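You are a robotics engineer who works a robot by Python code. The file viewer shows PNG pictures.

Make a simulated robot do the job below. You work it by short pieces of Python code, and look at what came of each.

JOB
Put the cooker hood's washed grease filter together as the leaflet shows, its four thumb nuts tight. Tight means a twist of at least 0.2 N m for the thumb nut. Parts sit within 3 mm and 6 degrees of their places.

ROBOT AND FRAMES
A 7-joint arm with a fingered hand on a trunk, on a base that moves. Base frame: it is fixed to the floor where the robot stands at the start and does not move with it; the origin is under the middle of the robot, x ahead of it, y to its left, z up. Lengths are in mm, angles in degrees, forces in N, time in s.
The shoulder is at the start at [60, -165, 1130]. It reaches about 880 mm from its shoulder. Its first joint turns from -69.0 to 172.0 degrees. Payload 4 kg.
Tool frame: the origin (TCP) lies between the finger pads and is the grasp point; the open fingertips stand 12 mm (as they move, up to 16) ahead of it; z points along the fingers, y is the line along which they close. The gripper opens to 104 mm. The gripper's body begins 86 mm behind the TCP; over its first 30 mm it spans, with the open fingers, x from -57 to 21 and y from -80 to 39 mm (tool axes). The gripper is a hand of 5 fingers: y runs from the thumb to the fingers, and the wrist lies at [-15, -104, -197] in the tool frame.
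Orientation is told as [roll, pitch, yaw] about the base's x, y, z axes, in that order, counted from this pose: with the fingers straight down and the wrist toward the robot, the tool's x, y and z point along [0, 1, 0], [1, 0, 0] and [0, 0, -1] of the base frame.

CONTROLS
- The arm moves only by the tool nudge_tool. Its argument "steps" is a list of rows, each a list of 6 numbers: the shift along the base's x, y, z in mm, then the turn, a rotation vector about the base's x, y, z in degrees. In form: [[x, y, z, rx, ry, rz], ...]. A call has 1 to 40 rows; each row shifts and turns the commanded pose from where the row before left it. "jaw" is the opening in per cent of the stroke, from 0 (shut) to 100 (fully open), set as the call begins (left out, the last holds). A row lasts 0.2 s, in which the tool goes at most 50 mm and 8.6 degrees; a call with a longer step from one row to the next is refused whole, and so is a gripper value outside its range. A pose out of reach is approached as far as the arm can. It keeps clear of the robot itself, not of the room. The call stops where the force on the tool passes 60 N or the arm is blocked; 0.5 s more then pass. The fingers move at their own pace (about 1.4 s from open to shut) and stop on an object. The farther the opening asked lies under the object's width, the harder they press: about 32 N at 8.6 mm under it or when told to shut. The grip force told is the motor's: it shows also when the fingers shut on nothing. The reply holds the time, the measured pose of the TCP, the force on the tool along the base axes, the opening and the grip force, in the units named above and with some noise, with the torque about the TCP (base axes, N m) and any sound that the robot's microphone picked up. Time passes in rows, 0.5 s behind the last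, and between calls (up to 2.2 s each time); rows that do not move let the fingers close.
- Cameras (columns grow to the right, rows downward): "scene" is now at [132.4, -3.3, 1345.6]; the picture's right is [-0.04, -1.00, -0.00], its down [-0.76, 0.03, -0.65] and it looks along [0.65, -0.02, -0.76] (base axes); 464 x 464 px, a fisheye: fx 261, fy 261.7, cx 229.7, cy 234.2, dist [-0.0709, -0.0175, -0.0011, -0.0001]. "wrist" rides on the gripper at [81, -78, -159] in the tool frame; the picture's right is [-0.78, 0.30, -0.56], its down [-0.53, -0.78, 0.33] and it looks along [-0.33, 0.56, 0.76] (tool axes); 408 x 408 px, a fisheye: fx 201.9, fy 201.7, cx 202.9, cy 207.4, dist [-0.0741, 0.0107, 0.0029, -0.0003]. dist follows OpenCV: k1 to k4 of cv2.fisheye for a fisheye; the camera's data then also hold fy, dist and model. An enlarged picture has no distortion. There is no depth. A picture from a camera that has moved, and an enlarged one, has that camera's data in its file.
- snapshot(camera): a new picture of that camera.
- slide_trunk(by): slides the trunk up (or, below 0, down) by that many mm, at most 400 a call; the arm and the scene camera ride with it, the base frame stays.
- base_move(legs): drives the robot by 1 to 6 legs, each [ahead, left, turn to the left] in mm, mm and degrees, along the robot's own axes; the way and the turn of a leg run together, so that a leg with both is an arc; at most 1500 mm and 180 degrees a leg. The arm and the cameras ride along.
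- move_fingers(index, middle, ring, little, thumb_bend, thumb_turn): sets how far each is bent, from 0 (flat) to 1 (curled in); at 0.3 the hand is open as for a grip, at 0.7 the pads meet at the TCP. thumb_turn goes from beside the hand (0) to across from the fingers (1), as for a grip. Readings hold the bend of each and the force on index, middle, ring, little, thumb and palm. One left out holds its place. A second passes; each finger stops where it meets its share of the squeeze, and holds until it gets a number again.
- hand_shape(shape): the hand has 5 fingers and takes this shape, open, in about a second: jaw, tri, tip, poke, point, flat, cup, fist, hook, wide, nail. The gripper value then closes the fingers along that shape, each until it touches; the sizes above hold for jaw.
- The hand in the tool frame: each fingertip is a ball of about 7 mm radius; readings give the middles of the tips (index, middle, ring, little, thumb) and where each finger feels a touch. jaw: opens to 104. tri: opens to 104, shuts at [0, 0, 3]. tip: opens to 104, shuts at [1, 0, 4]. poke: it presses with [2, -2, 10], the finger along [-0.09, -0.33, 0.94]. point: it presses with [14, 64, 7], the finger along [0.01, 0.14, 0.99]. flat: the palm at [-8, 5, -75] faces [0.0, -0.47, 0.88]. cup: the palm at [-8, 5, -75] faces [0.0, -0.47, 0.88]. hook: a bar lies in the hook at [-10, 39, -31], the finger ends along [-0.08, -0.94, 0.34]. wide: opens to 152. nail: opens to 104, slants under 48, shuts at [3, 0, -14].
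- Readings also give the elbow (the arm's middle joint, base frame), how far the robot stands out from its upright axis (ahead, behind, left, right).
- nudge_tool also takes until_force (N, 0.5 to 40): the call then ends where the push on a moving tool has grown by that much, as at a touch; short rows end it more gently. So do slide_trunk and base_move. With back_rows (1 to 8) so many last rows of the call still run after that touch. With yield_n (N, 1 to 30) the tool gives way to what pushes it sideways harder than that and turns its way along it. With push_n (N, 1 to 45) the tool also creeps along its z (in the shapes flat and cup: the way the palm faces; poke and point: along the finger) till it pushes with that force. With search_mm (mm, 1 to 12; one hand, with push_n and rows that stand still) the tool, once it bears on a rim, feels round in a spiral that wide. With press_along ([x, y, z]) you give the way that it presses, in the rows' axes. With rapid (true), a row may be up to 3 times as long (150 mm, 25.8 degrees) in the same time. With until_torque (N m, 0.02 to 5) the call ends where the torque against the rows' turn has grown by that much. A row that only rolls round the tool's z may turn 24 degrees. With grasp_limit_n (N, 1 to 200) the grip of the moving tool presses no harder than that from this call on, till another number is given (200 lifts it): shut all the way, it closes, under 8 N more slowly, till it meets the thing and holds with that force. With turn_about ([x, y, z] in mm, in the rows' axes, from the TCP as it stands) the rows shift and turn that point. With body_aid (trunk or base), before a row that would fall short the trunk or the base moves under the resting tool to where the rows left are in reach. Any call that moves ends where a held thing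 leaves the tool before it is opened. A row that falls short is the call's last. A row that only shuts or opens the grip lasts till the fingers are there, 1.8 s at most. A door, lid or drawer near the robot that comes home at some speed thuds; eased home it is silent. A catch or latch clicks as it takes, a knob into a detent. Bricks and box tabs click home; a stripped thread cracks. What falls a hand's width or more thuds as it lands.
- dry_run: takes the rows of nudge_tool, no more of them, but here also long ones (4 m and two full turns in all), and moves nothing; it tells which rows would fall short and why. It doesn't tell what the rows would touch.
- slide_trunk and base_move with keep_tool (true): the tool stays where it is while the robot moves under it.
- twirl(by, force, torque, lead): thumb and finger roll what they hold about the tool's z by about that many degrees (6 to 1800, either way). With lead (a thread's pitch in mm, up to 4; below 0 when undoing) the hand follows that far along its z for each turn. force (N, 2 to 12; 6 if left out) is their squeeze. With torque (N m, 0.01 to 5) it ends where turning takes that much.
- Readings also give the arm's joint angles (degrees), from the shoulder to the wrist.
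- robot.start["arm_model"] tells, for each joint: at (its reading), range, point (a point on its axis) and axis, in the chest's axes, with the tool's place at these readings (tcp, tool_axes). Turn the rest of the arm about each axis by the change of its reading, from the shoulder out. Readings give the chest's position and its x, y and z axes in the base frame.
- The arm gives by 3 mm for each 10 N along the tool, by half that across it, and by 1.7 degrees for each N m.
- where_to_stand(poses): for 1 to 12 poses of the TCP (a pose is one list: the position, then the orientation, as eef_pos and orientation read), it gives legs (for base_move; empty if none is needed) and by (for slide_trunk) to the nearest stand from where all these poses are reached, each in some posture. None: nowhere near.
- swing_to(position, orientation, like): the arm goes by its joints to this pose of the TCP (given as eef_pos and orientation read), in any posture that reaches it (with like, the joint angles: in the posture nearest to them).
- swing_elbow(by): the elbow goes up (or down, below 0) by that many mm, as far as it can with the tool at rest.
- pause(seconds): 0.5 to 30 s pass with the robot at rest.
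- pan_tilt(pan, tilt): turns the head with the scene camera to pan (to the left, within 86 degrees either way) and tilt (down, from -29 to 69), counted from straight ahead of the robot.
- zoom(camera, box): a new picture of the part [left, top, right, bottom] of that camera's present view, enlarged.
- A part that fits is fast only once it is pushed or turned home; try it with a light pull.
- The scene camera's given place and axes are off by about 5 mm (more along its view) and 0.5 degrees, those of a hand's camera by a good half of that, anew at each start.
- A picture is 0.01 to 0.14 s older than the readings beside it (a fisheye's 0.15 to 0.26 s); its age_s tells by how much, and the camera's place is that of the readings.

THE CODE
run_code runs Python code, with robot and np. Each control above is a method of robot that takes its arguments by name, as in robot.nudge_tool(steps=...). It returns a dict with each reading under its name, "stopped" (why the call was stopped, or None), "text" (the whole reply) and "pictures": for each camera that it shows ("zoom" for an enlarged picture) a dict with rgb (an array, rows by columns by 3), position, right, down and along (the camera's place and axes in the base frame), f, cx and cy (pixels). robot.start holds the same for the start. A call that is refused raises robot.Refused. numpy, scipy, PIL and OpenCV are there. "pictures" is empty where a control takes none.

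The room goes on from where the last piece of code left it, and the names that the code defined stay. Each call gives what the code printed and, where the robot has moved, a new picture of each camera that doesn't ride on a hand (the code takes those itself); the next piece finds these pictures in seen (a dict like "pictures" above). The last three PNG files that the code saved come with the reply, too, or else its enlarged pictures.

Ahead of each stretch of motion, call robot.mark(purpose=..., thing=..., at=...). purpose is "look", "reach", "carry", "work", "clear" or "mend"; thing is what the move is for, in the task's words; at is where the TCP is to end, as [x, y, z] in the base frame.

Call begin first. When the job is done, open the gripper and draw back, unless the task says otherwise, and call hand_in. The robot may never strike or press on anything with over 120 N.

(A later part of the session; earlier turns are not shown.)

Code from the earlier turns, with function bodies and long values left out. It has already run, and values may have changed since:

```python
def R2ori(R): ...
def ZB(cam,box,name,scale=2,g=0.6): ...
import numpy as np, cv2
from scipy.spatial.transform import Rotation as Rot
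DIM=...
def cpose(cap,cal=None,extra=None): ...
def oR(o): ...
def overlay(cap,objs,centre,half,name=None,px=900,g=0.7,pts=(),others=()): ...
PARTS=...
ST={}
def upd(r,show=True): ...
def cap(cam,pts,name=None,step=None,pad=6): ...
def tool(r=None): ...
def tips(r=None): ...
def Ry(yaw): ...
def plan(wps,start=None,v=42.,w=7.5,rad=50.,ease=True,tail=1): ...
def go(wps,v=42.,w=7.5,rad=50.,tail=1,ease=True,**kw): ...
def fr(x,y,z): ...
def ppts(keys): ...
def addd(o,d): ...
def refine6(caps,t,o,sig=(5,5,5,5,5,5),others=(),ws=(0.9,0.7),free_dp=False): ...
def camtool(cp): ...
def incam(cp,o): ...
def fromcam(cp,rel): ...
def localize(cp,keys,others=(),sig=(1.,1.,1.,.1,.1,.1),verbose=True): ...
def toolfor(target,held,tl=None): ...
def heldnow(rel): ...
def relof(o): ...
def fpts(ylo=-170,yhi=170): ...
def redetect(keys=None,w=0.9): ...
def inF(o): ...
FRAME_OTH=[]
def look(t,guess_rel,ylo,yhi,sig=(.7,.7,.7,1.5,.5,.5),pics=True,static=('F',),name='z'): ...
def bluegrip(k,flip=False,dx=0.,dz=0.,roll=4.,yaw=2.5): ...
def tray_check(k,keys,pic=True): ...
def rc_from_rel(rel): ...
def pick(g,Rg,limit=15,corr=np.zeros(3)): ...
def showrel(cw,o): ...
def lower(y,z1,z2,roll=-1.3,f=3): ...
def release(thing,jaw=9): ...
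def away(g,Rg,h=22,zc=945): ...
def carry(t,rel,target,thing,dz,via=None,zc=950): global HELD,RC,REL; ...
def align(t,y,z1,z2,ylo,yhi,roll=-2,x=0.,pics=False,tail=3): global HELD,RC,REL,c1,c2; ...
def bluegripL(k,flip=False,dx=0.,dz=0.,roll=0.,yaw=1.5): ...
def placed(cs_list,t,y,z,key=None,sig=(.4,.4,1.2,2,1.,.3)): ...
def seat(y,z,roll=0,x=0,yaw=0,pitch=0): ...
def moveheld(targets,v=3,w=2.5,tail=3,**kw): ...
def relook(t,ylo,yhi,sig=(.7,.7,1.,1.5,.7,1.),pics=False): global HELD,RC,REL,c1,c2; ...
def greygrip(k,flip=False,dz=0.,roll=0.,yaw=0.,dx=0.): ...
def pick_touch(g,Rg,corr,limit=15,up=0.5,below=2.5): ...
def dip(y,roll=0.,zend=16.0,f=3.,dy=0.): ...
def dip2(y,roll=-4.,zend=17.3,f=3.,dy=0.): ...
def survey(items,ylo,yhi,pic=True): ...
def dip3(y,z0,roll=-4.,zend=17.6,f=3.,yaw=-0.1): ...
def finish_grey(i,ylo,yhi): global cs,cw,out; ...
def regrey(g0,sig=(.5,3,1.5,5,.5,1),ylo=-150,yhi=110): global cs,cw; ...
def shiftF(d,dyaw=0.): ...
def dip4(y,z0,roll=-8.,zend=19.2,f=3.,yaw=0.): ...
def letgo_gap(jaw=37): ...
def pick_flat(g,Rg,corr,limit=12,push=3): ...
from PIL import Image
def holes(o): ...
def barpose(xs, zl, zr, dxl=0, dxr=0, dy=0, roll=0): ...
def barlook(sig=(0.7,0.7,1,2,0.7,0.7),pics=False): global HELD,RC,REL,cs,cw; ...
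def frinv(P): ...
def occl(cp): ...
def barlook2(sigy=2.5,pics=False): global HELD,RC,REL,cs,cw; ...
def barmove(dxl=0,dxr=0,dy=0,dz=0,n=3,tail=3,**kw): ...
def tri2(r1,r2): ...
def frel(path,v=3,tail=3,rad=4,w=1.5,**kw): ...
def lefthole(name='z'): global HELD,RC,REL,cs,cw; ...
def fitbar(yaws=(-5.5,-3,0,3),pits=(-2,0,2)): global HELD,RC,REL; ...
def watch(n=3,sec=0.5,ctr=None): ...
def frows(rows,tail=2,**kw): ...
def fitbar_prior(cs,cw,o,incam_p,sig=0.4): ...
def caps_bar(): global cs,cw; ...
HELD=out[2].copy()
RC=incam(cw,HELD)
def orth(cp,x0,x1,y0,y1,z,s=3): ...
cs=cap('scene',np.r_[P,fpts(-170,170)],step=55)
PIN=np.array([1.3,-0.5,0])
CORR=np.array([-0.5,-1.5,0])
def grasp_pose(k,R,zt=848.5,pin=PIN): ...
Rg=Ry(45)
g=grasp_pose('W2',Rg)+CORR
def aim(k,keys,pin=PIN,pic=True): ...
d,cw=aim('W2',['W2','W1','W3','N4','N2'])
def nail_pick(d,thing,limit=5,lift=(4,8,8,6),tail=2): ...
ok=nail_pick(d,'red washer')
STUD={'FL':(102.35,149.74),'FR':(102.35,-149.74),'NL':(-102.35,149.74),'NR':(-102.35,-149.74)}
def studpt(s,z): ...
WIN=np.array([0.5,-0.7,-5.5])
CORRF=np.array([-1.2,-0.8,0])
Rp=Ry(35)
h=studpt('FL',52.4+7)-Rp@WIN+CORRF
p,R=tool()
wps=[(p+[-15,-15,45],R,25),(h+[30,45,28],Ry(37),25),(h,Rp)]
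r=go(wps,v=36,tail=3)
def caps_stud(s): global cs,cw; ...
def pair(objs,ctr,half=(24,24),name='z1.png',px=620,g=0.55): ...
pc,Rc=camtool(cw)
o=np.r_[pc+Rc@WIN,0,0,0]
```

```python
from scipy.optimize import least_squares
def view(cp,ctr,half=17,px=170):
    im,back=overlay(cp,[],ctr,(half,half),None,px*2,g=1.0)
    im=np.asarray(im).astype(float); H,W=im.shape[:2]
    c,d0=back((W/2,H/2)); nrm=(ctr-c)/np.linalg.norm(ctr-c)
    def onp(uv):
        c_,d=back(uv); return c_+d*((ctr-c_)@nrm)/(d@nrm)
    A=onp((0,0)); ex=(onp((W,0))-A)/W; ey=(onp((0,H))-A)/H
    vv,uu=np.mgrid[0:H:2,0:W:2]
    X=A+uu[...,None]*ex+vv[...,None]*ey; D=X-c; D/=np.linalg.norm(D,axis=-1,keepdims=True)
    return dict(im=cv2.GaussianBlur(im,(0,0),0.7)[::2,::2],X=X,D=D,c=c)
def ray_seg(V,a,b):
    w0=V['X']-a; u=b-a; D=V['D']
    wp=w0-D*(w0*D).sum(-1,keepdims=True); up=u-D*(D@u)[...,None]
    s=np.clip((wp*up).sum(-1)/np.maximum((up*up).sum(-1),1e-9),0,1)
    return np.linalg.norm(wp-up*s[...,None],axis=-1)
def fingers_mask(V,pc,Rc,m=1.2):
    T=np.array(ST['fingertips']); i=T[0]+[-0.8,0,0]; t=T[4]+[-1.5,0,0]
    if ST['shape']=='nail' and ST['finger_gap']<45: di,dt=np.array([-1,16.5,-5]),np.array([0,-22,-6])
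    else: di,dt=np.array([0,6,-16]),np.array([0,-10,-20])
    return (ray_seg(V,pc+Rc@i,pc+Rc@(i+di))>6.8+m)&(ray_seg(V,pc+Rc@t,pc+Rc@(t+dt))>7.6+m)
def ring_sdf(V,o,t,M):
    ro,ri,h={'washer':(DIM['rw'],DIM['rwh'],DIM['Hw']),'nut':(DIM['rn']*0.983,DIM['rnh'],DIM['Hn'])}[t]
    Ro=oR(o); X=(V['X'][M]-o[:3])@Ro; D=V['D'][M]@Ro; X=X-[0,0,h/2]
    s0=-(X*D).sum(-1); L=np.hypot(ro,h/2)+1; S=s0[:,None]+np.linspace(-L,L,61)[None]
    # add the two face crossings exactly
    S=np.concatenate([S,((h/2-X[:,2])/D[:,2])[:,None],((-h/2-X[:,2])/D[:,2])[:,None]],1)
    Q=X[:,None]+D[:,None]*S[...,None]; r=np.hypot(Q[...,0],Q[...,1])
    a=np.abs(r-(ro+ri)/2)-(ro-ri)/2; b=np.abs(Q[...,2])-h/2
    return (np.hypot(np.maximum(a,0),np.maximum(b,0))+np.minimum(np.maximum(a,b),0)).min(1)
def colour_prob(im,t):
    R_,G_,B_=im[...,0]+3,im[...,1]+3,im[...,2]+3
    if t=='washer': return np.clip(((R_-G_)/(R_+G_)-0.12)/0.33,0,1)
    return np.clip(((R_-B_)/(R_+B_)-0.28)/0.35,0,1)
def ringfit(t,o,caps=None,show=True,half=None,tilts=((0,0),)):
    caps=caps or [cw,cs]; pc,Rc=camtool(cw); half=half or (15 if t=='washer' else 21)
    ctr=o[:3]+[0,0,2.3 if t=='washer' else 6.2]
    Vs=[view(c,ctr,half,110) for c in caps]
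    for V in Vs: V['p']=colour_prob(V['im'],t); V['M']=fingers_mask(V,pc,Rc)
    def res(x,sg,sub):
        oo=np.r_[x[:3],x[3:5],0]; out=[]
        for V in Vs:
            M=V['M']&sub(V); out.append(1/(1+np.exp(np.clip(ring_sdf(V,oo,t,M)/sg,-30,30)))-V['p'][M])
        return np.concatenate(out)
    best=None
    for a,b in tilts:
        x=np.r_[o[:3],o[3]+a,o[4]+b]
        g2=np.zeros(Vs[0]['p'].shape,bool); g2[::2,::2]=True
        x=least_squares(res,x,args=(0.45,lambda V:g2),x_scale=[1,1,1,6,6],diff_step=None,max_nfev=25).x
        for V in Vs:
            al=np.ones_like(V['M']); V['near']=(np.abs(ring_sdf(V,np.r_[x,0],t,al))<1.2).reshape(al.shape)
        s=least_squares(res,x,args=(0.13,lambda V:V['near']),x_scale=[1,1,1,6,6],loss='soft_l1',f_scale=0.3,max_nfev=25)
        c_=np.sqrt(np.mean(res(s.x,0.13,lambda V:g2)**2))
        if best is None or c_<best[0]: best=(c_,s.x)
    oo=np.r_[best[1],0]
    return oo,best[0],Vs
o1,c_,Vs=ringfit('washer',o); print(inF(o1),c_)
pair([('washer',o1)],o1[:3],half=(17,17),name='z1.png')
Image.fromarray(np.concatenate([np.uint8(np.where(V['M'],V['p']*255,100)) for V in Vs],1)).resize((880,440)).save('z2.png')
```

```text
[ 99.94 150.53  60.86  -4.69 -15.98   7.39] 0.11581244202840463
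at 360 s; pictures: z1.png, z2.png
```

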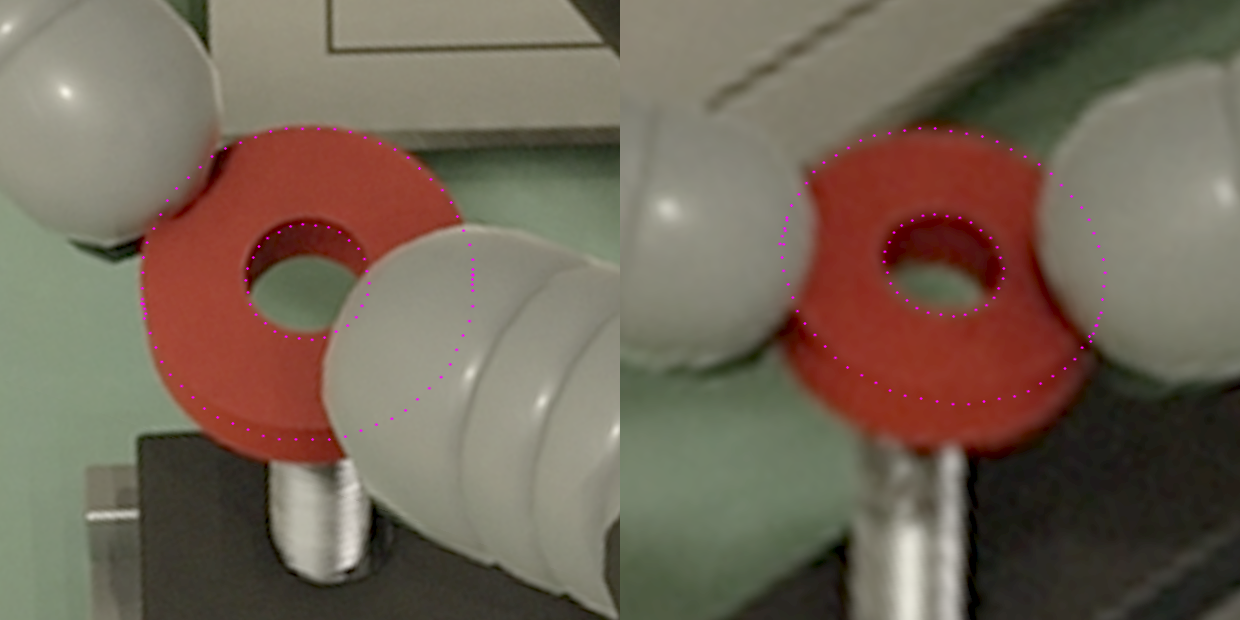

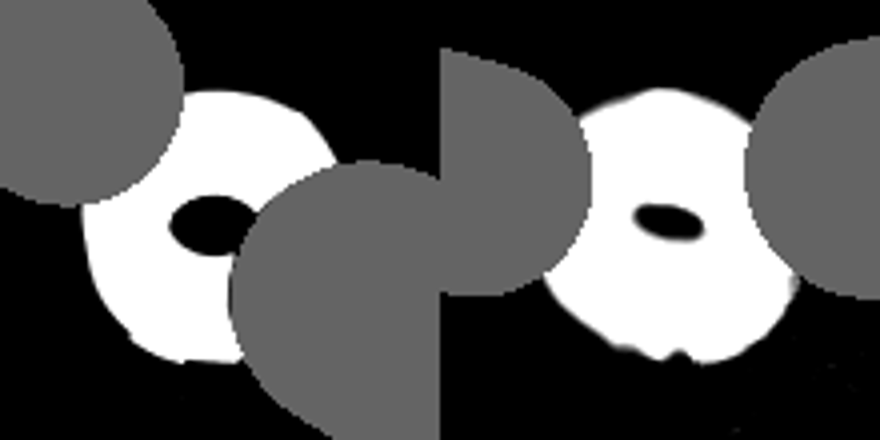

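```python
def colour_prob(im,t):
    R_,G_,B_=im[...,0],im[...,1],im[...,2]
    q=(R_-G_) if t=='washer' else (R_+G_)/2-B_-0.25*B_
    hi=np.percentile(q,97); lo=np.percentile(q,25)
    return np.clip((q-lo-0.15*(hi-lo))/(0.55*(hi-lo)),0,1)
def finger_vis(cp,pc,Rc,m=1.0):
    c,_=cpose(cp)
    def f(P):
        D=P-c; D=D/np.linalg.norm(D,axis=-1,keepdims=True)
        return fingers_mask(dict(X=P,D=D),pc,Rc,m)
    return f
def ringfit2(t,o,tilts=((0,0),)):
    global occl
    o1,c_,Vs=ringfit(t,o,tilts=tilts); pc,Rc=camtool(cw)
    keep=occl; occl=lambda cp: finger_vis(cp,pc,Rc)
    try:
        if t=='nut':
            best=None
            for yw in range(0,30,5):
                oy=addd(o1,np.r_[0,0,0,oR(o1)[:,2]*yw]); res=refine6([cw,cs],t,oy,sig=(1,1,1,5,5,4),ws=(0.9,0.6))
                sc=sum(x[0] for x in res[2])-100*sum(x[2] for x in res[2])
                if best is None or sc>best[0]: best=(sc,res)
            res=best[1]
        else: res=refine6([cw,cs],t,o1,sig=(1,1,1,5,5,.01),ws=(0.8,0.5))
    finally: occl=keep
    for nm,oo in(('silh',o1),('edge',res[0])):
        ax=oR(oo)[:,2]; print(nm,inF(oo)[:3],'axis in frame',np.round(np.degrees(np.arcsin((ax@oR(PARTS['F'][1]))[:2])),1),'axis in tool',np.round(np.degrees(np.arcsin((ax@Rc)[:2])),1),'in tool',Rc.T@(oo[:3]-pc))
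    print(round(c_,3),res[1:])
    return o1,res[0]
o1,o2=ringfit2('washer',o1)
pair([('washer',o2)],o2[:3],half=(17,17),name='z1.png')
```

```text
silh [100.09 150.66  60.98] axis in frame [-18.    1.8] axis in tool [ 13.7 -12. ] in tool [ 0.99 -0.62 -6.51]
edge [ 99.97 150.58  60.99] axis in frame [-13.6   2.4] axis in tool [11.3 -8.4] in tool [ 1.01 -0.75 -6.52]
0.098 (array([0.24, 0.21, 0.32, 2.12, 2.32, 0.01]), [(18, 28, 0.09), (18, 28, 0.08)])
at 360 s; pictures: z1.png
```

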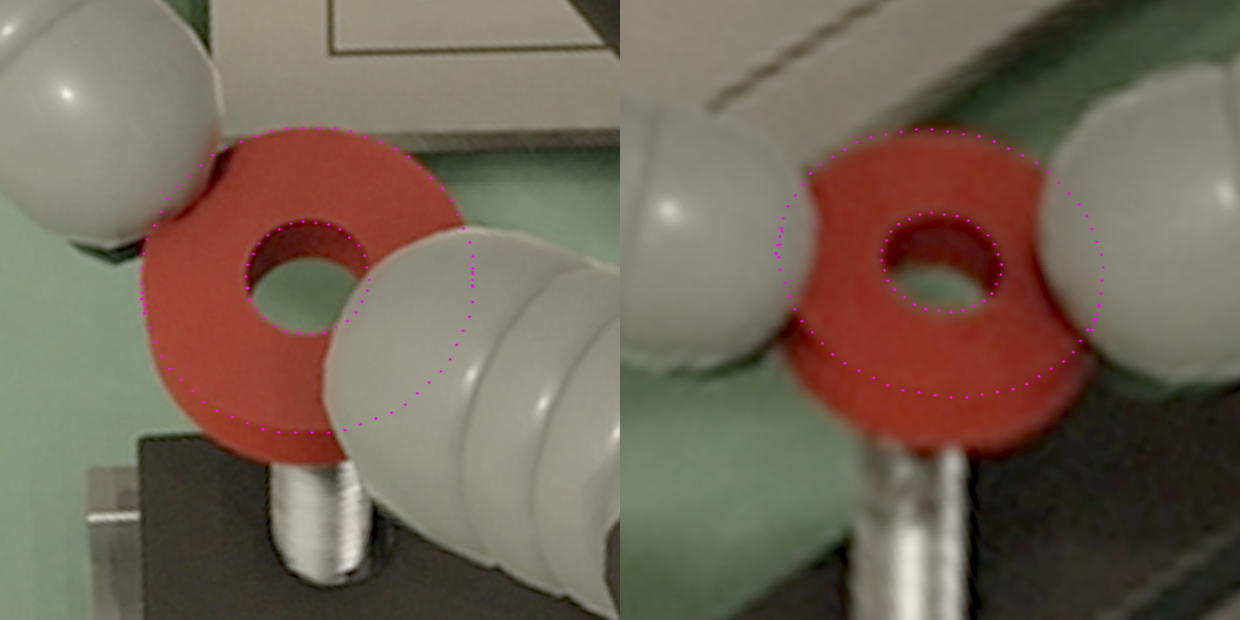

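```python
def ring_target(o,s,z,frac=1.0,dxy=(0,0)):
    p,R=tool(); ax=oR(o)[:,2]; v=np.cross(ax,[0,0,1]); ang=np.arcsin(np.linalg.norm(v))*frac
    Q=Rot.from_rotvec(v/max(np.linalg.norm(v),1e-9)*ang).as_matrix()
    T=fr(STUD[s][0]+dxy[0],STUD[s][1]+dxy[1],z)
    return T+Q@(p-o[:3]),Q@R
def mixo(o1,o2,w=0.3): 
    ax=oR(o1)[:,2]*w+oR(o2)[:,2]*(1-w); ax/=np.linalg.norm(ax)
    return np.r_[o1[:3]*w+o2[:3]*(1-w),-np.degrees(np.arcsin(ax[1])),np.degrees(np.arctan2(ax[0],ax[2])),0]
def ring_measure(t,s,o=None,pic=True):
    global HELD,RC
    caps_stud(s)
    if o is None: o=fromcam(cw,RC)
    ax=oR(o)[:,2]; o=np.r_[o[:3],-np.degrees(np.arcsin(ax[1])),np.degrees(np.arctan2(ax[0],ax[2])),0]
    o1,o2=ringfit2(t,o); HELD=mixo(o1,o2); RC=incam(cw,HELD)
    q=inF(HELD)[:3]-np.r_[STUD[s],0]; print('off stud (dx,dy) and z',q)
    if pic: pair([(t,o2)],o2[:3],half=(19,19) if t=='washer' else(26,26))
    return q
HELD=mixo(o1,o2); RC=incam(cw,HELD)
pp,RR=ring_target(HELD,'FL',54.5,0.9); print(pp,R2ori(RR))
print(robot.dry_run(steps=plan([(pp,RR),(pp-[0,0,18],RR)],v=4,w=3,tail=0))['text'][:40])
r=go([(pp,RR)],v=3,w=3.5,tail=3,ease=False)
q=ring_measure('washer','FL')
```

```text
[ 571.17 -185.81  901.25] [11.    8.53 36.31]
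every row is in reach
fingertips at the 
t 361.6 stop: None | pos [571.8, -187.2, 900.3] [10.9, 8.4, 35.9] F [-0.6, 0.3, 0.4] T [-0.01, -0.01, -0.01] gap 11.4 5.2 ff [4.8, 0.0, 0.0, 0.0, 5.0, 0.0] q [ 74.  80. -81.  88. 113. -66. -38.]
    {'mean force': [0.05, 0.02, 0.11], 'touch': [[0.3, 7.3, -8.4], None, None, None, [-0.7, -10.1, -7.5]], "joints allow a turn about the tool's z of": [210.0, -130.0]}
loc wrist shift [1.21 2.31 0.68] rot [-0.06  0.07 -0.01] n 127 / 134 med 0.15
loc scene shift [ 1.55  0.02 -0.94] rot [-0.    0.07  0.02] n 347 / 394 med 0.12
silh [103.74 150.24  54.66] axis in frame [-5.9 -2.2] axis in tool [ 12.9 -14.2] in tool [ 0.71 -0.35 -5.89]
edge [103.84 150.15  54.64] axis in frame [-2.9 -1.5] axis in tool [ 11.5 -11.6] in tool [ 0.58 -0.34 -5.9 ]
0.107 (array([0.25, 0.23, 0.3 , 2.1 , 2.59, 0.01]), [(18, 28, 0.14), (15, 28, 0.19)])
off stud (dx,dy) and z [ 1.46  0.44 54.65]
at 362 s; pictures: scene, z1.png
```

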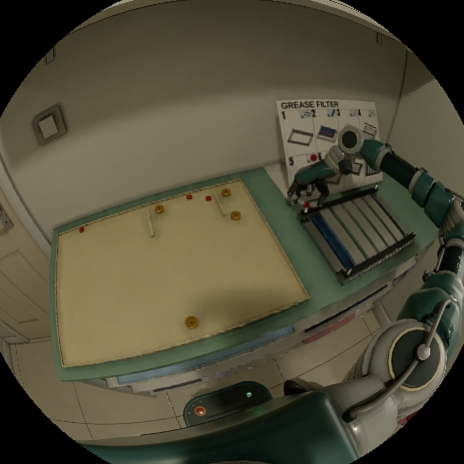

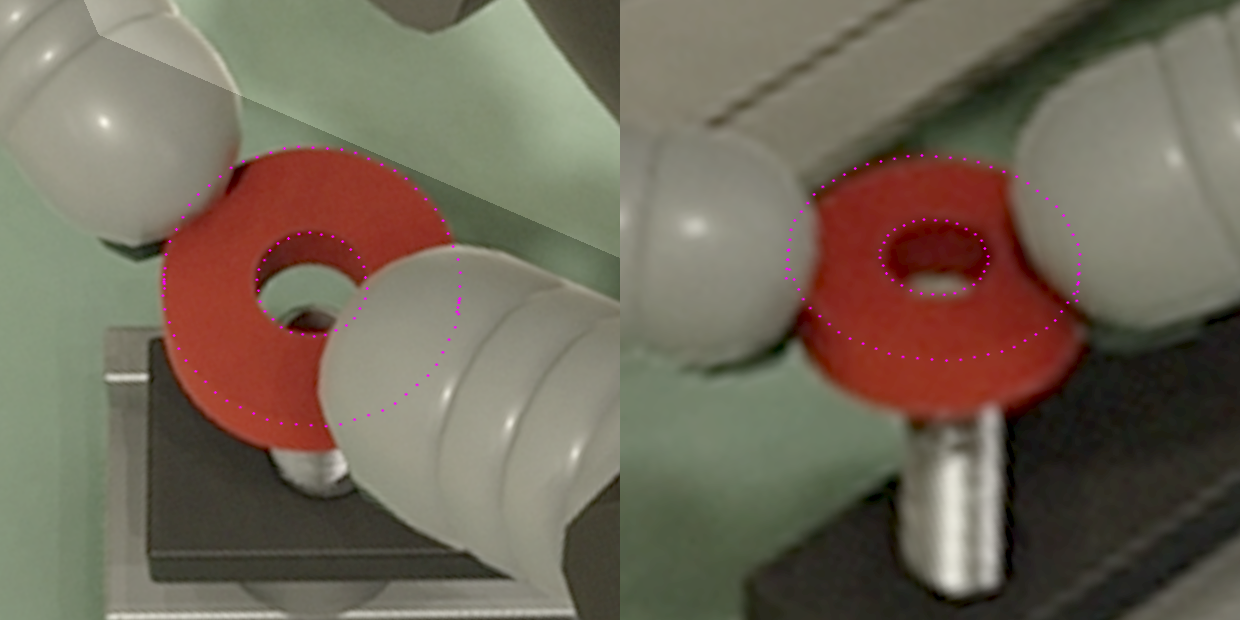

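```python
frows([(-0.9,-0.3,0,0,1,0),(-0.4,-0.1,-0.5,0,0.5,0),(0,0,-1.5),(0,0,-2),(0,0,-2),(0,0,-2)],tail=2,until_force=2.5)
q=ring_measure('washer','FL')
```

```text
t 363.4 stop: None | pos [572.2, -187.7, 890.7] [11.7, 9.4, 36.1] F [0.7, 1.3, 0.5] T [0.01, -0.02, 0.02] gap 10.3 4.3 ff [5.4, 0.0, 0.0, 0.1, 4.2, 0.0] q [ 73.  79. -81.  86. 113. -66. -38.]
    {'mean force': [1.14, 1.56, 0.53], 'touch': [[0.1, 6.8, -8.1], None, None, None, [-0.8, -9.8, -6.6]], "joints allow a turn about the tool's z of": [210.0, -120.0]}
loc wrist shift [1.43 1.02 0.72] rot [-0.04  0.07 -0.03] n 125 / 132 med 0.12
loc scene shift [ 1.12 -0.05 -0.82] rot [0.01 0.06 0.03] n 336 / 392 med 0.11
silh [102.88 149.51  45.75] axis in frame [-5.7  0. ] axis in tool [ 15.1 -13.5] in tool [ 0.54 -0.02 -5.68]
edge [102.71 149.56  45.7 ] axis in frame [0.1 0.4] axis in tool [11.6 -9. ] in tool [ 0.68 -0.1  -5.59]
0.172 (array([0.27, 0.23, 0.3 , 2.12, 2.74, 0.01]), [(16, 28, 0.16), (14, 28, 0.14)])
off stud (dx,dy) and z [ 0.41 -0.2  45.71]
at 363 s; pictures: scene, z1.png
```

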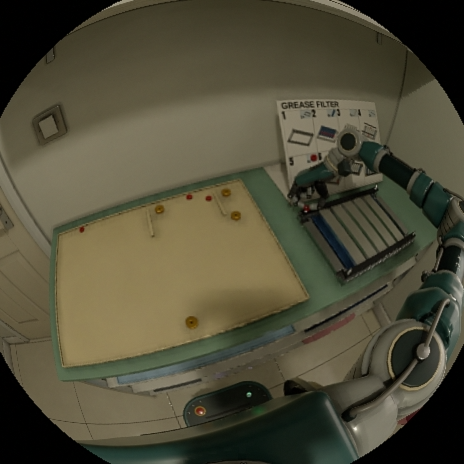

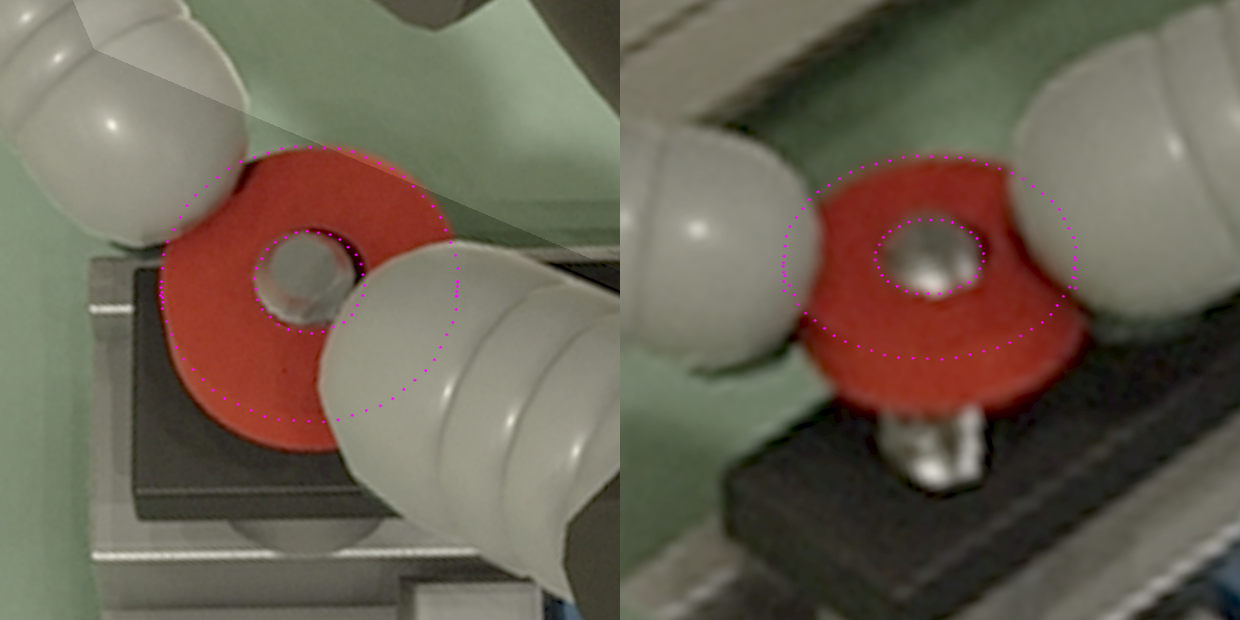

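```python
def ring_release(thing,dz=5,relief=(0,0)):
    frows([(relief[0],relief[1],-dz/2),(0,0,-dz/2)],tail=0,until_force=3)
    robot.mark(purpose='clear',thing=thing,at=np.round(tool()[0]+[0,0,35],1).tolist())
    return upd(robot.nudge_tool(steps=[[0]*6],jaw=27))
ring_release('red washer',5,(0.3,0.7))
Rg=Ry(-6); CORR=np.array([-0.3,-2.4,0]); g=grasp_pose('W3',Rg)+CORR; print(g)
p,R=tool()
wps=[(p+[0,0,30],R,12),(p+[50,80,48],Ry(18),40),(g+[-30,-25,55],Rg,30),(g+[0,0,13],Rg)]
print(robot.dry_run(steps=plan(wps+[(g,Rg)],tail=0))['text'][:200])
robot.mark(purpose='reach',thing='red washer',at=np.round(g,1).tolist())
r=go(wps,v=36,tail=2)
d,cw=aim('W3',['W3','W1','N4','N2','N3'])
ZB('scene',[288,192,328,232],'z2.png',1,g=0.55)
```

```text
t 364.3 stop: None | pos [571.8, -187.0, 886.8] [11.7, 9.5, 36.1] F [0.4, -0.5, 0.0] T [0.0, -0.02, -0.01] gap 10.3 5.1 ff [4.7, 0.1, 0.1, 0.1, 4.8, 0.0] q [ 73.  79. -82.  86. 113. -65. -38.]
    {'touch': [[-0.3, 6.8, -8.1], None, None, None, [-0.8, -9.8, -7.1]], "joints allow a turn about the tool's z of": [210.0, -120.0]}
t 365.8 stop: None | pos [572.3, -186.6, 886.9] [11.7, 9.4, 36.1] F [0.1, -0.7, 0.2] T [-0.02, -0.01, 0.01] gap 28.5 0.0 ff [0.0, 0.0, 0.0, 0.0, 0.0, 0.0] q [ 73.  79. -82.  86. 113. -65. -38.]
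    {'mean force': [0.08, -0.01, -0.2], "joints allow a turn about the tool's z of": [210.0, -120.0]}
[765.36   2.97 848.5 ]
every row is in reach
fingertips at the last pose, as now bent (base frame): [[787.0, 2.0, 862.0], [760.0, -5.0, 895.0], [755.0, -21.0, 904.0], [754.0, -33.0, 911.0], [743.0, 8.0, 863.0]]
t 368.6 stop: None | pos [765.0, 2.5, 861.1] [0.2, 0.2, -6.0] F [1.0, -0.1, -0.6] T [0.03, 0.0, 0.0] gap 27.8 0.0 ff [0.0, 0.0, 0.0, 0.0, 0.1, 0.0] q [ 78.  47. -90.  92.  51. -57.  55.]
    {'mean force': [0.47, -0.29, -0.32], "joints allow a turn about the tool's z of": [130.0, -110.0]}
loc wrist shift [0.01 2.36 0.77] rot [ 0.02 -0.   -0.04] n 147 / 161 med 0.13
tool by camera [763.38   5.58 860.72] reading [765.    2.5 861.1] part in tool [1.31 1.81 4.3 ] to go [  2.25  -0.19 -12.22]
at 369 s; pictures: scene, z1.png, z2.png
```

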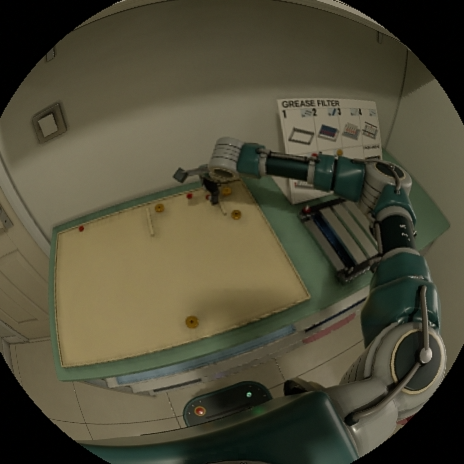

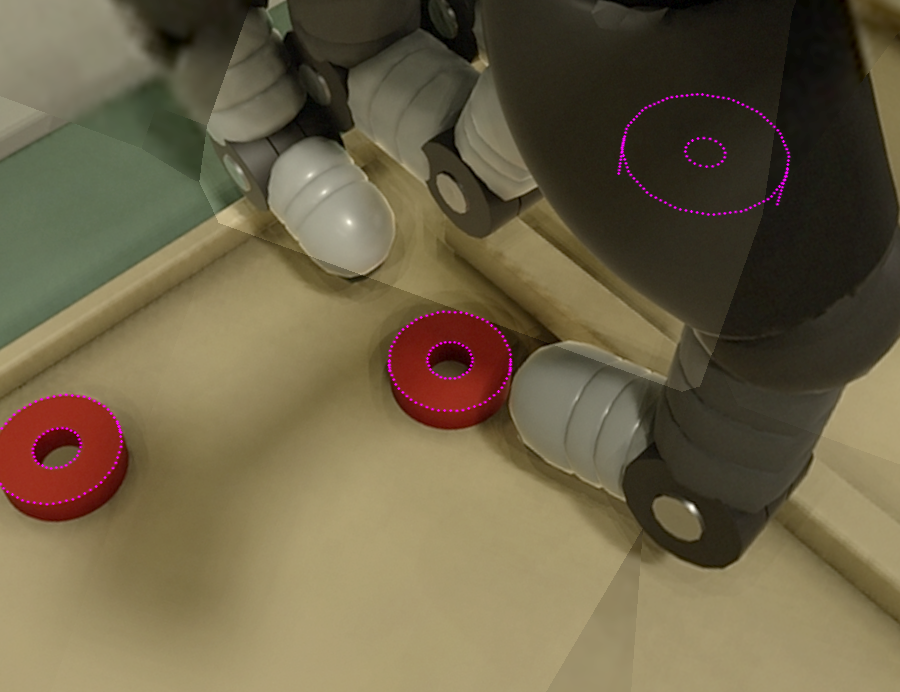

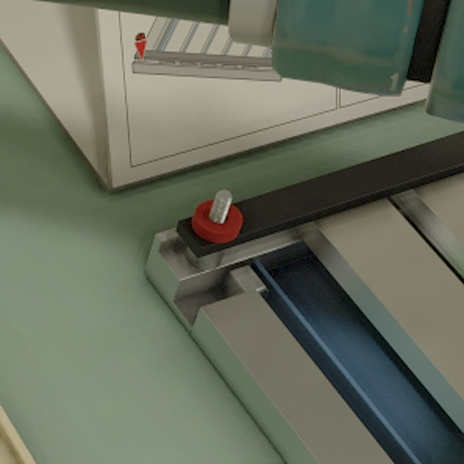

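```python
d2=d.copy(); d2[0]=0.2
ok=nail_pick(d2,'red washer'); print(ok)
ZB('wrist',[172,200,228,256],'z1.png',2,g=0.5)
```

```text
t 370.9 stop: stopped in row 9: the force on the tool changed by as much as was asked; the commanded pose now lies on the row's line, as far along as the tool got | pos [764.5, 2.2, 848.6] [0.2, 0.1, -6.0] F [-0.5, 0.0, 1.7] T [0.0, -0.01, -0.04] gap 27.3 0.1 ff [1.1, 0.0, 0.0, 0.0, 0.0, 0.1] q [ 76.  47. -90.  91.  50. -56.  55.]
    {'touch': [[5.5, 17.4, -5.9], None, None, None, None], "joints allow a turn about the tool's z of": [130.0, -110.0], 'stopped in row 9': "the force on the tool changed by as much as was asked; the commanded pose now lies on the row's line, as far along as the tool got"}
[1.9, 21.4, -14.7] [2.1, -21.8, -14.7] [[5.5, 17.4, -5.9], None, None, None, None]
t 373.1 stop: None | pos [764.2, 2.5, 848.5] [0.2, 0.2, -5.8] F [-0.6, -0.1, 1.6] T [0.02, 0.0, 0.0] gap 12.0 5.2 ff [5.9, 0.0, 0.1, 0.0, 6.1, 0.0] q [ 76.  47. -90.  91.  50. -56.  55.]
    {'mean force': [-0.73, -0.15, 3.56], 'touch': [[1.5, 6.8, -8.7], None, None, None, [2.0, -9.3, -11.4]], "joints allow a turn about the tool's z of": [130.0, -110.0]}
[3.4, 13.1, -13.4] [2.5, -14.9, -15.8] [[1.5, 6.8, -8.7], None, None, None, [2.0, -9.3, -11.4]]
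t 374.4 stop: None | pos [764.6, 3.6, 873.0] [0.0, 0.1, -5.8] F [0.2, 0.6, 0.0] T [0.03, -0.02, 0.02] gap 11.2 4.7 ff [4.1, 0.0, 0.1, 0.0, 4.2, 0.1] q [ 78.  48. -88.  92.  52. -59.  54.]
    {'mean force': [0.15, 0.01, -0.01], 'touch': [[0.5, 7.3, -7.8], None, None, None, [0.1, -9.1, -8.0]], "joints allow a turn about the tool's z of": [130.0, -120.0]}
[2.8, 12.7, -13.8] [2.5, -14.9, -15.8] [[0.5, 7.3, -7.8], None, None, None, [0.1, -9.1, -8.0]]
True
at 374 s; pictures: scene, z1.png
```

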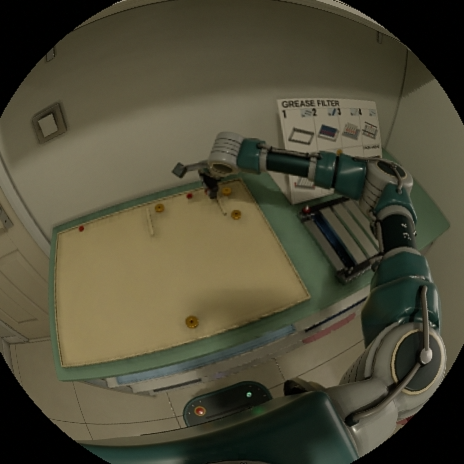

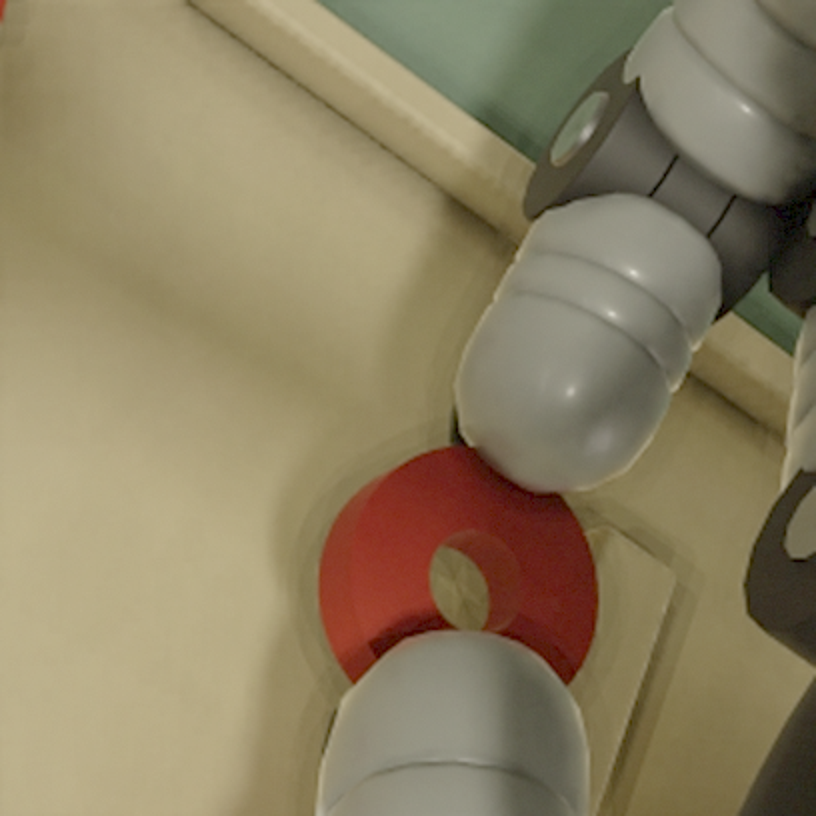

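```python
def inhand(t,win,ax0=(11,-9),pic=True):
    """pose of the held ring in the tool frame, from the wrist camera alone"""
    global cw,occl
    p,R=tool()
    cw=cap('wrist',np.array([p+R@[a,b,-10] for a in(-16,16) for b in(-16,16)]),step=60); cw['dp']=np.zeros(6) if cw.get('dp') is None else cw['dp']
    pc,Rc=camtool(cw); ax=Rc@np.array([np.sin(np.radians(ax0[0])),np.sin(np.radians(ax0[1])),-1]); ax/=np.linalg.norm(ax)
    o=np.r_[pc+Rc@win,-np.degrees(np.arcsin(ax[1])),np.degrees(np.arctan2(ax[0],ax[2])),0]
    o1,c_,Vs=ringfit(t,o,caps=[cw])
    keep=occl; occl=lambda cp: finger_vis(cp,pc,Rc)
    try: res=refine6([cw],t,o1,sig=(1,1,1,5,5,.01 if t=='washer' else 20),ws=(0.8,0.5))
    finally: occl=keep
    for nm,oo in(('silh',o1),('edge',res[0])):
        print(nm,'axis in tool',np.round(np.degrees(np.arcsin((oR(oo)[:,2]@Rc)[:2])),1),'in tool',Rc.T@(oo[:3]-pc))
    om=mixo(o1,res[0]); 
    if pic: overlay(cw,[(t,res[0])],om[:3],(19,19),'z1.png',600,g=0.55)
    return Rc.T@(om[:3]-pc), oR(om)[:,2]@Rc
def level_R(yaw,axt,frac=1.0):
    R0=Ry(yaw); ax=R0@axt; v=np.cross(ax,[0,0,1]); ang=np.arcsin(np.linalg.norm(v))*frac
    return Rot.from_rotvec(v/max(np.linalg.norm(v),1e-9)*ang).as_matrix()@R0
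WIN=np.array([0.7,-0.4,-5.9])
win,axt=inhand('washer',WIN)
p,R=tool()
for yaw in(-10,-20,-30,-40):
    Rp=level_R(yaw,axt,0.85); h=studpt('FR',57)-Rp@WIN
    wps=[(p+[-25,-15,50],R,25),(np.array([570,-170,945]),Ry(-8),60),(h+[5,50,32],Rp,25),(h,Rp),(h-[0,0,18],Rp)]
    print(yaw,R2ori(Rp),robot.dry_run(steps=plan(wps,tail=0))['text'][:150])
```

```text
silh axis in tool [  7.5 -20.2] in tool [ 1.93  0.88 -4.49]
edge axis in tool [  8.7 -17. ] in tool [ 1.87  1.31 -4.96]
-10 [ 7.37 15.28 -9.01] would fall short: row 16 (row 16: joint 4 at its end (1 is at the shoulder); short by 7.0 mm and 0.0 degrees; no clear posture reaches the last pose f
-20 [  7.37  15.28 -19.01] every row is in reach
fingertips at the last pose, as now bent (base frame): [[549.0, -487.0, 896.0], [540.0, -502.0, 940.0], [533.0, -518.0, 945.0], 
-30 [  7.37  15.28 -29.01] every row is in reach
fingertips at the last pose, as now bent (base frame): [[548.0, -490.0, 896.0], [537.0, -502.0, 940.0], [527.0, -517.0, 945.0], 
-40 [  7.37  15.28 -39.01] every row is in reach
fingertips at the last pose, as now bent (base frame): [[547.0, -492.0, 896.0], [534.0, -502.0, 940.0], [521.0, -515.0, 945.0],
at 374 s; pictures: scene, z1.png
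```

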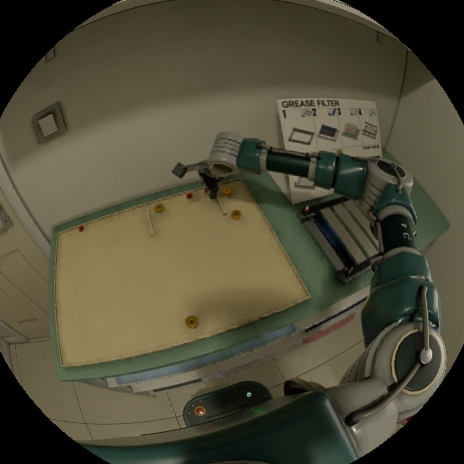

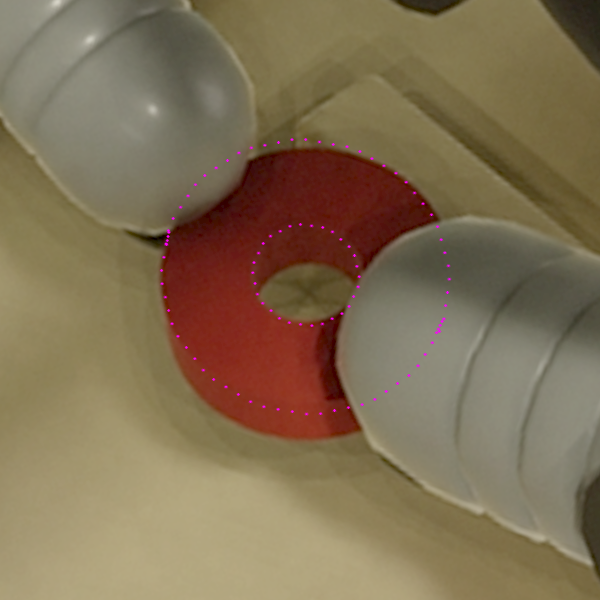

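```python
AXT=np.array([np.sin(np.radians(11.5)),np.sin(np.radians(-10)),0]); AXT[2]=-np.sqrt(1-AXT@AXT)
Rp=level_R(-24,AXT,0.9); h=studpt('FR',57.5)-Rp@WIN+np.array([-1.0,-0.8,0])
wps=[(p+[-25,-15,50],R,25),(np.array([570,-170,945]),Ry(-8),60),(h+[5,50,32],Rp,25),(h,Rp)]
print(R2ori(Rp),robot.dry_run(steps=plan(wps+[(h-[0,0,18],Rp)],tail=0))['text'][:50])
robot.mark(purpose='carry',thing='red washer',at=np.round(h-[0,0,17],1).tolist())
r=go(wps,v=36,tail=3); print(r['fingertips'][0],r['fingertips'][4],r.get('touch'))
def o_from_tool(win,axt):
    p,R=tool(); ax=R@axt
    return np.r_[p+R@win+[1,0.8,0],-np.degrees(np.arcsin(ax[1])),np.degrees(np.arctan2(ax[0],ax[2])),0]
q=ring_measure('washer','FR',o_from_tool(WIN,AXT))
```

```text
[ 10.49   9.01 -23.17] every row is in reach
fingertips at the last pose,
t 379.7 stop: None | pos [534.5, -482.9, 904.9] [10.7, 9.1, -23.3] F [1.0, 0.6, 0.9] T [0.0, -0.02, 0.03] gap 11.9 4.7 ff [5.1, 0.0, 0.0, 0.1, 5.3, 0.1] q [ 76.  76. -84.  36. 115. -62. -26.]
    {'mean force': [-0.03, 0.04, 0.02], 'touch': [[-0.3, 6.9, -7.4], None, None, None, [2.0, -9.9, -8.6]], "joints allow a turn about the tool's z of": [90.0, -10.0]}
[4.0, 11.3, -14.1] [2.5, -14.9, -15.8] [[-0.3, 6.9, -7.4], None, None, None, [2.0, -9.9, -8.6]]
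loc wrist shift [1.69 1.02 0.27] rot [-0.04  0.07 -0.01] n 130 / 129 med 0.1
loc scene shift [ 0.68 -0.   -0.76] rot [0.05 0.03 0.04] n 336 / 393 med 0.11
silh [ 102.77 -147.2    59.27] axis in frame [5.1 0.5] axis in tool [12.5 -4.4] in tool [ 3.03 -0.91 -6.68]
edge [ 102.8  -147.22   59.51] axis in frame [ 4.4 -2.4] axis in tool [ 9.6 -4.4] in tool [ 3.07 -0.92 -6.91]
0.195 (array([0.3 , 0.24, 0.28, 1.76, 3.2 , 0.01]), [(18, 28, 0.03), (8, 28, 0.06)])
off stud (dx,dy) and z [ 0.44  2.53 59.44]
at 380 s; pictures: scene, z1.png
```

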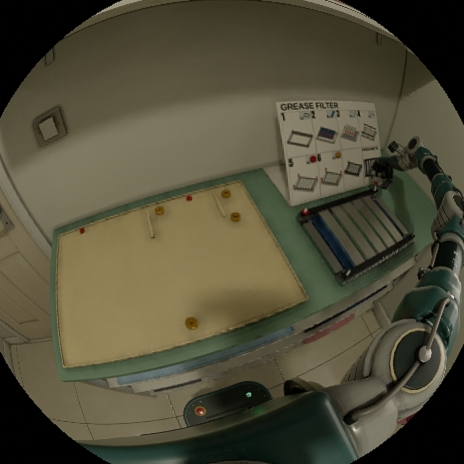

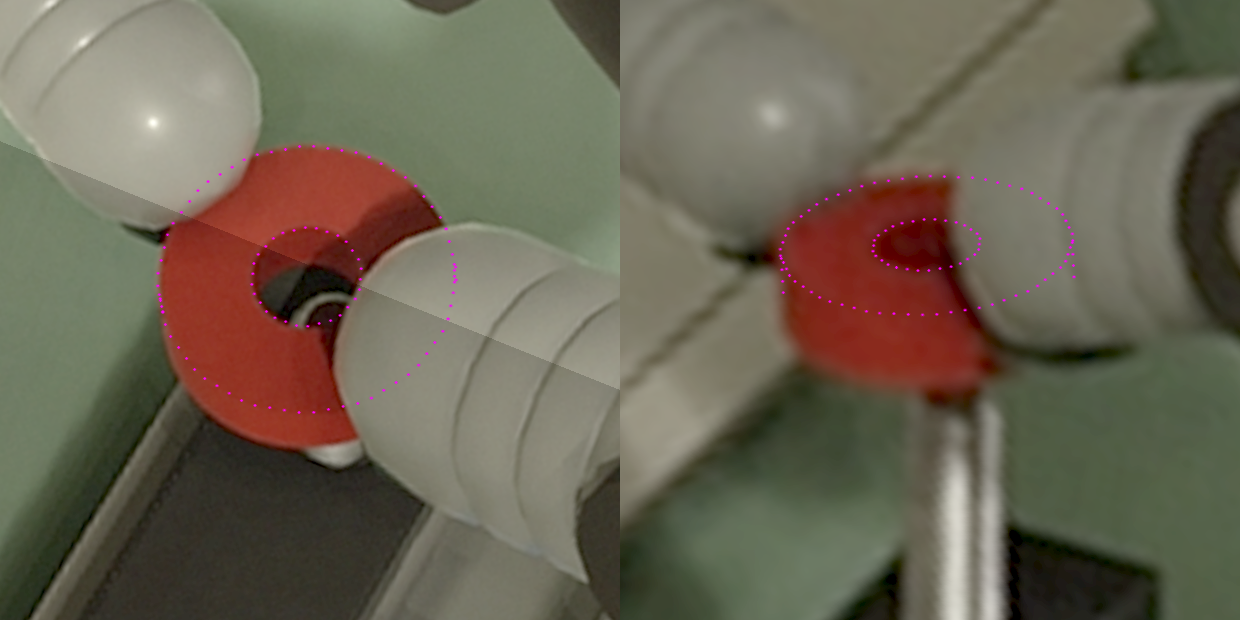

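```python
pp,RR=ring_target(HELD,'FR',54.6,0.8)
r=go([(pp,RR)],v=2.5,w=2,tail=3,ease=False)
q=ring_measure('washer','FR')
```

```text
t 380.9 stop: None | pos [533.1, -485.7, 899.0] [10.4, 5.3, -23.2] F [-0.1, -0.1, -0.8] T [0.01, -0.02, -0.06] gap 12.0 5.0 ff [5.1, 0.0, 0.1, 0.1, 5.4, 0.1] q [ 73.  79. -83.  41. 118. -56. -27.]
    {'mean force': [0.16, 0.11, -0.03], 'touch': [[0.6, 6.9, -8.1], None, None, None, [1.1, -10.4, -8.3]], "joints allow a turn about the tool's z of": [100.0, -10.0]}
loc wrist shift [ 1.29  0.9  -0.91] rot [0.   0.   0.01] n 117 / 125 med 0.13
loc scene shift [ 0.79  0.16 -0.91] rot [0.04 0.06 0.02] n 349 / 393 med 0.11
silh [ 102.61 -149.13   53.81] axis in frame [3.7 2.5] axis in tool [13.8 -2.5] in tool [ 2.7  -0.67 -6.29]
edge [ 102.65 -149.09   54.08] axis in frame [0.4 0.3] axis in tool [10.7 -5.1] in tool [ 2.79 -0.67 -6.56]
0.191 (array([0.31, 0.25, 0.32, 2.03, 3.38, 0.01]), [(16, 28, 0.04), (11, 28, 0.14)])
off stud (dx,dy) and z [ 0.29  0.64 54.  ]
at 381 s; pictures: scene, z1.png
```

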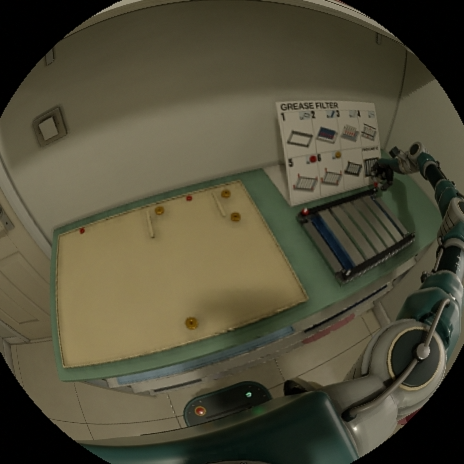

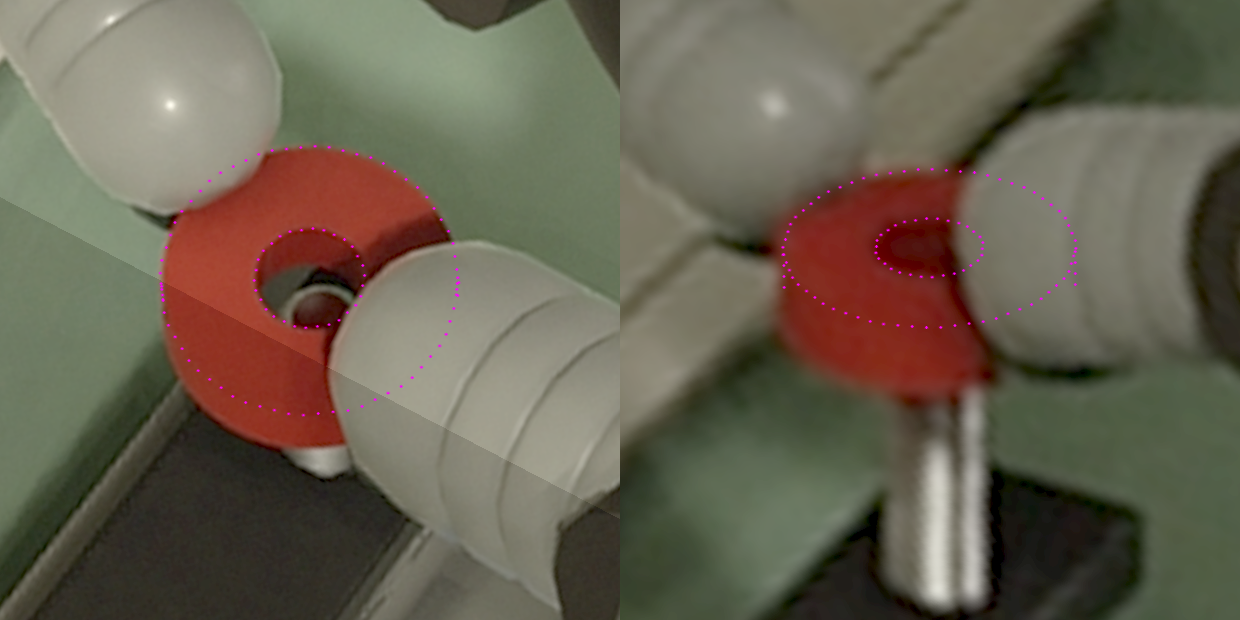

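```python
def ring_insert(q,depth=12,f=2.5):
    dz=q[2]-(52.4-depth); n=int(np.ceil((dz-1.5)/2.2))
    rows=[(-q[0],-q[1],-0.3),(0,0,-1.2)]+[(0,0,-(dz-1.5)/n)]*n
    return frows(rows,tail=2,until_force=f)
r=ring_insert(q)
ZB('wrist',[172,200,228,256],'z1.png',2,g=0.5)
```

```text
t 383.1 stop: None | pos [533.2, -487.6, 887.0] [10.4, 5.3, -23.2] F [0.3, -0.2, 1.1] T [-0.01, -0.02, 0.01] gap 12.0 4.9 ff [5.4, 0.0, 0.0, 0.0, 5.2, 0.0] q [ 71.  78. -82.  40. 120. -55. -29.]
    {'mean force': [0.34, -0.26, 0.05], 'touch': [[0.5, 6.7, -7.8], None, None, None, [1.2, -10.4, -8.1]], "joints allow a turn about the tool's z of": [100.0, -10.0]}
at 383 s; pictures: scene, z1.png
```

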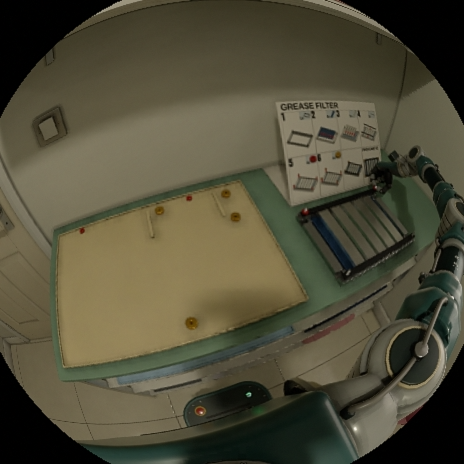

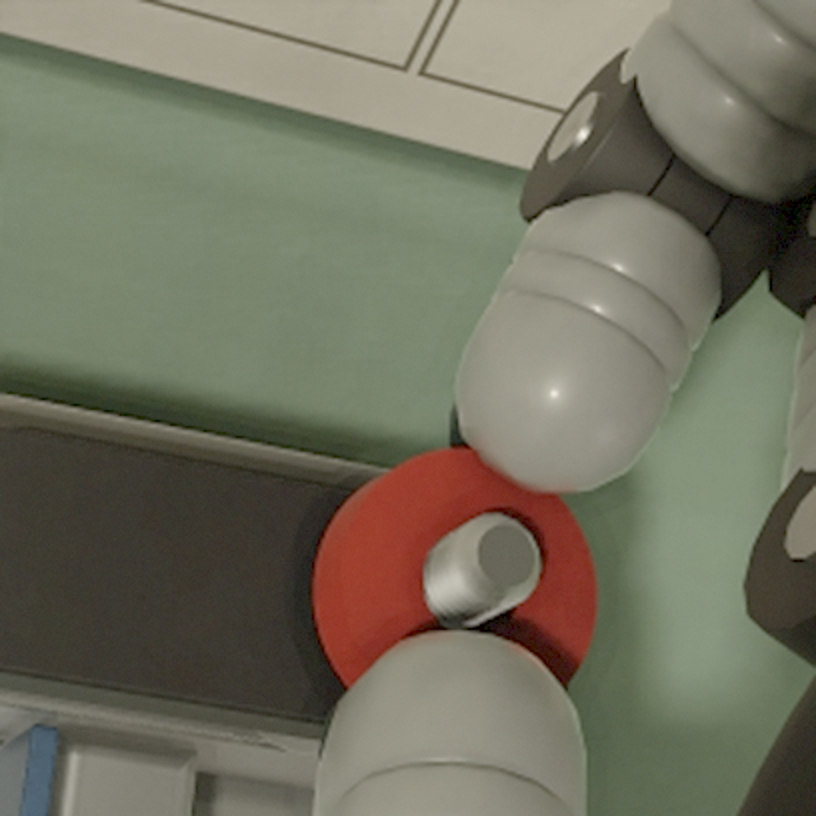

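```python
def ring_let_go(thing):
    robot.mark(purpose='clear',thing=thing,at=np.round(tool()[0]+[0,0,35],1).tolist())
    return upd(robot.nudge_tool(steps=[[0]*6],jaw=27))
Rg=Ry(82.5)@Rot.from_euler('y',-6,degrees=True).as_matrix(); print(R2ori(Rg), Rg@[-15,-104,-197])
g=grasp_pose('W1',Rg)+np.array([-0.5,-2.4,0]); print(g)
p,R=tool()
wps=[(p+[0,0,30],R,12),(p+[5,110,55],Ry(-10),40),(np.array([600,-130,945]),Ry(25),60),(g+[-60,-30,55],Rg,40),(g+[0,0,13],Rg)]
print(robot.dry_run(steps=plan(wps+[(g,Rg)],tail=0))['text'][:200])
```

```text
[-6.   0.  82.5] [ -19.2  -102.37  197.49]
[800.29  50.83 848.68]
every row is in reach
fingertips at the last pose, as now bent (base frame): [[796.0, 64.0, 861.0], [802.0, 48.0, 905.0], [818.0, 44.0, 914.0], [829.0, 41.0, 920.0], [794.0, 37.0, 862.0]]
at 383 s; pictures: scene
```

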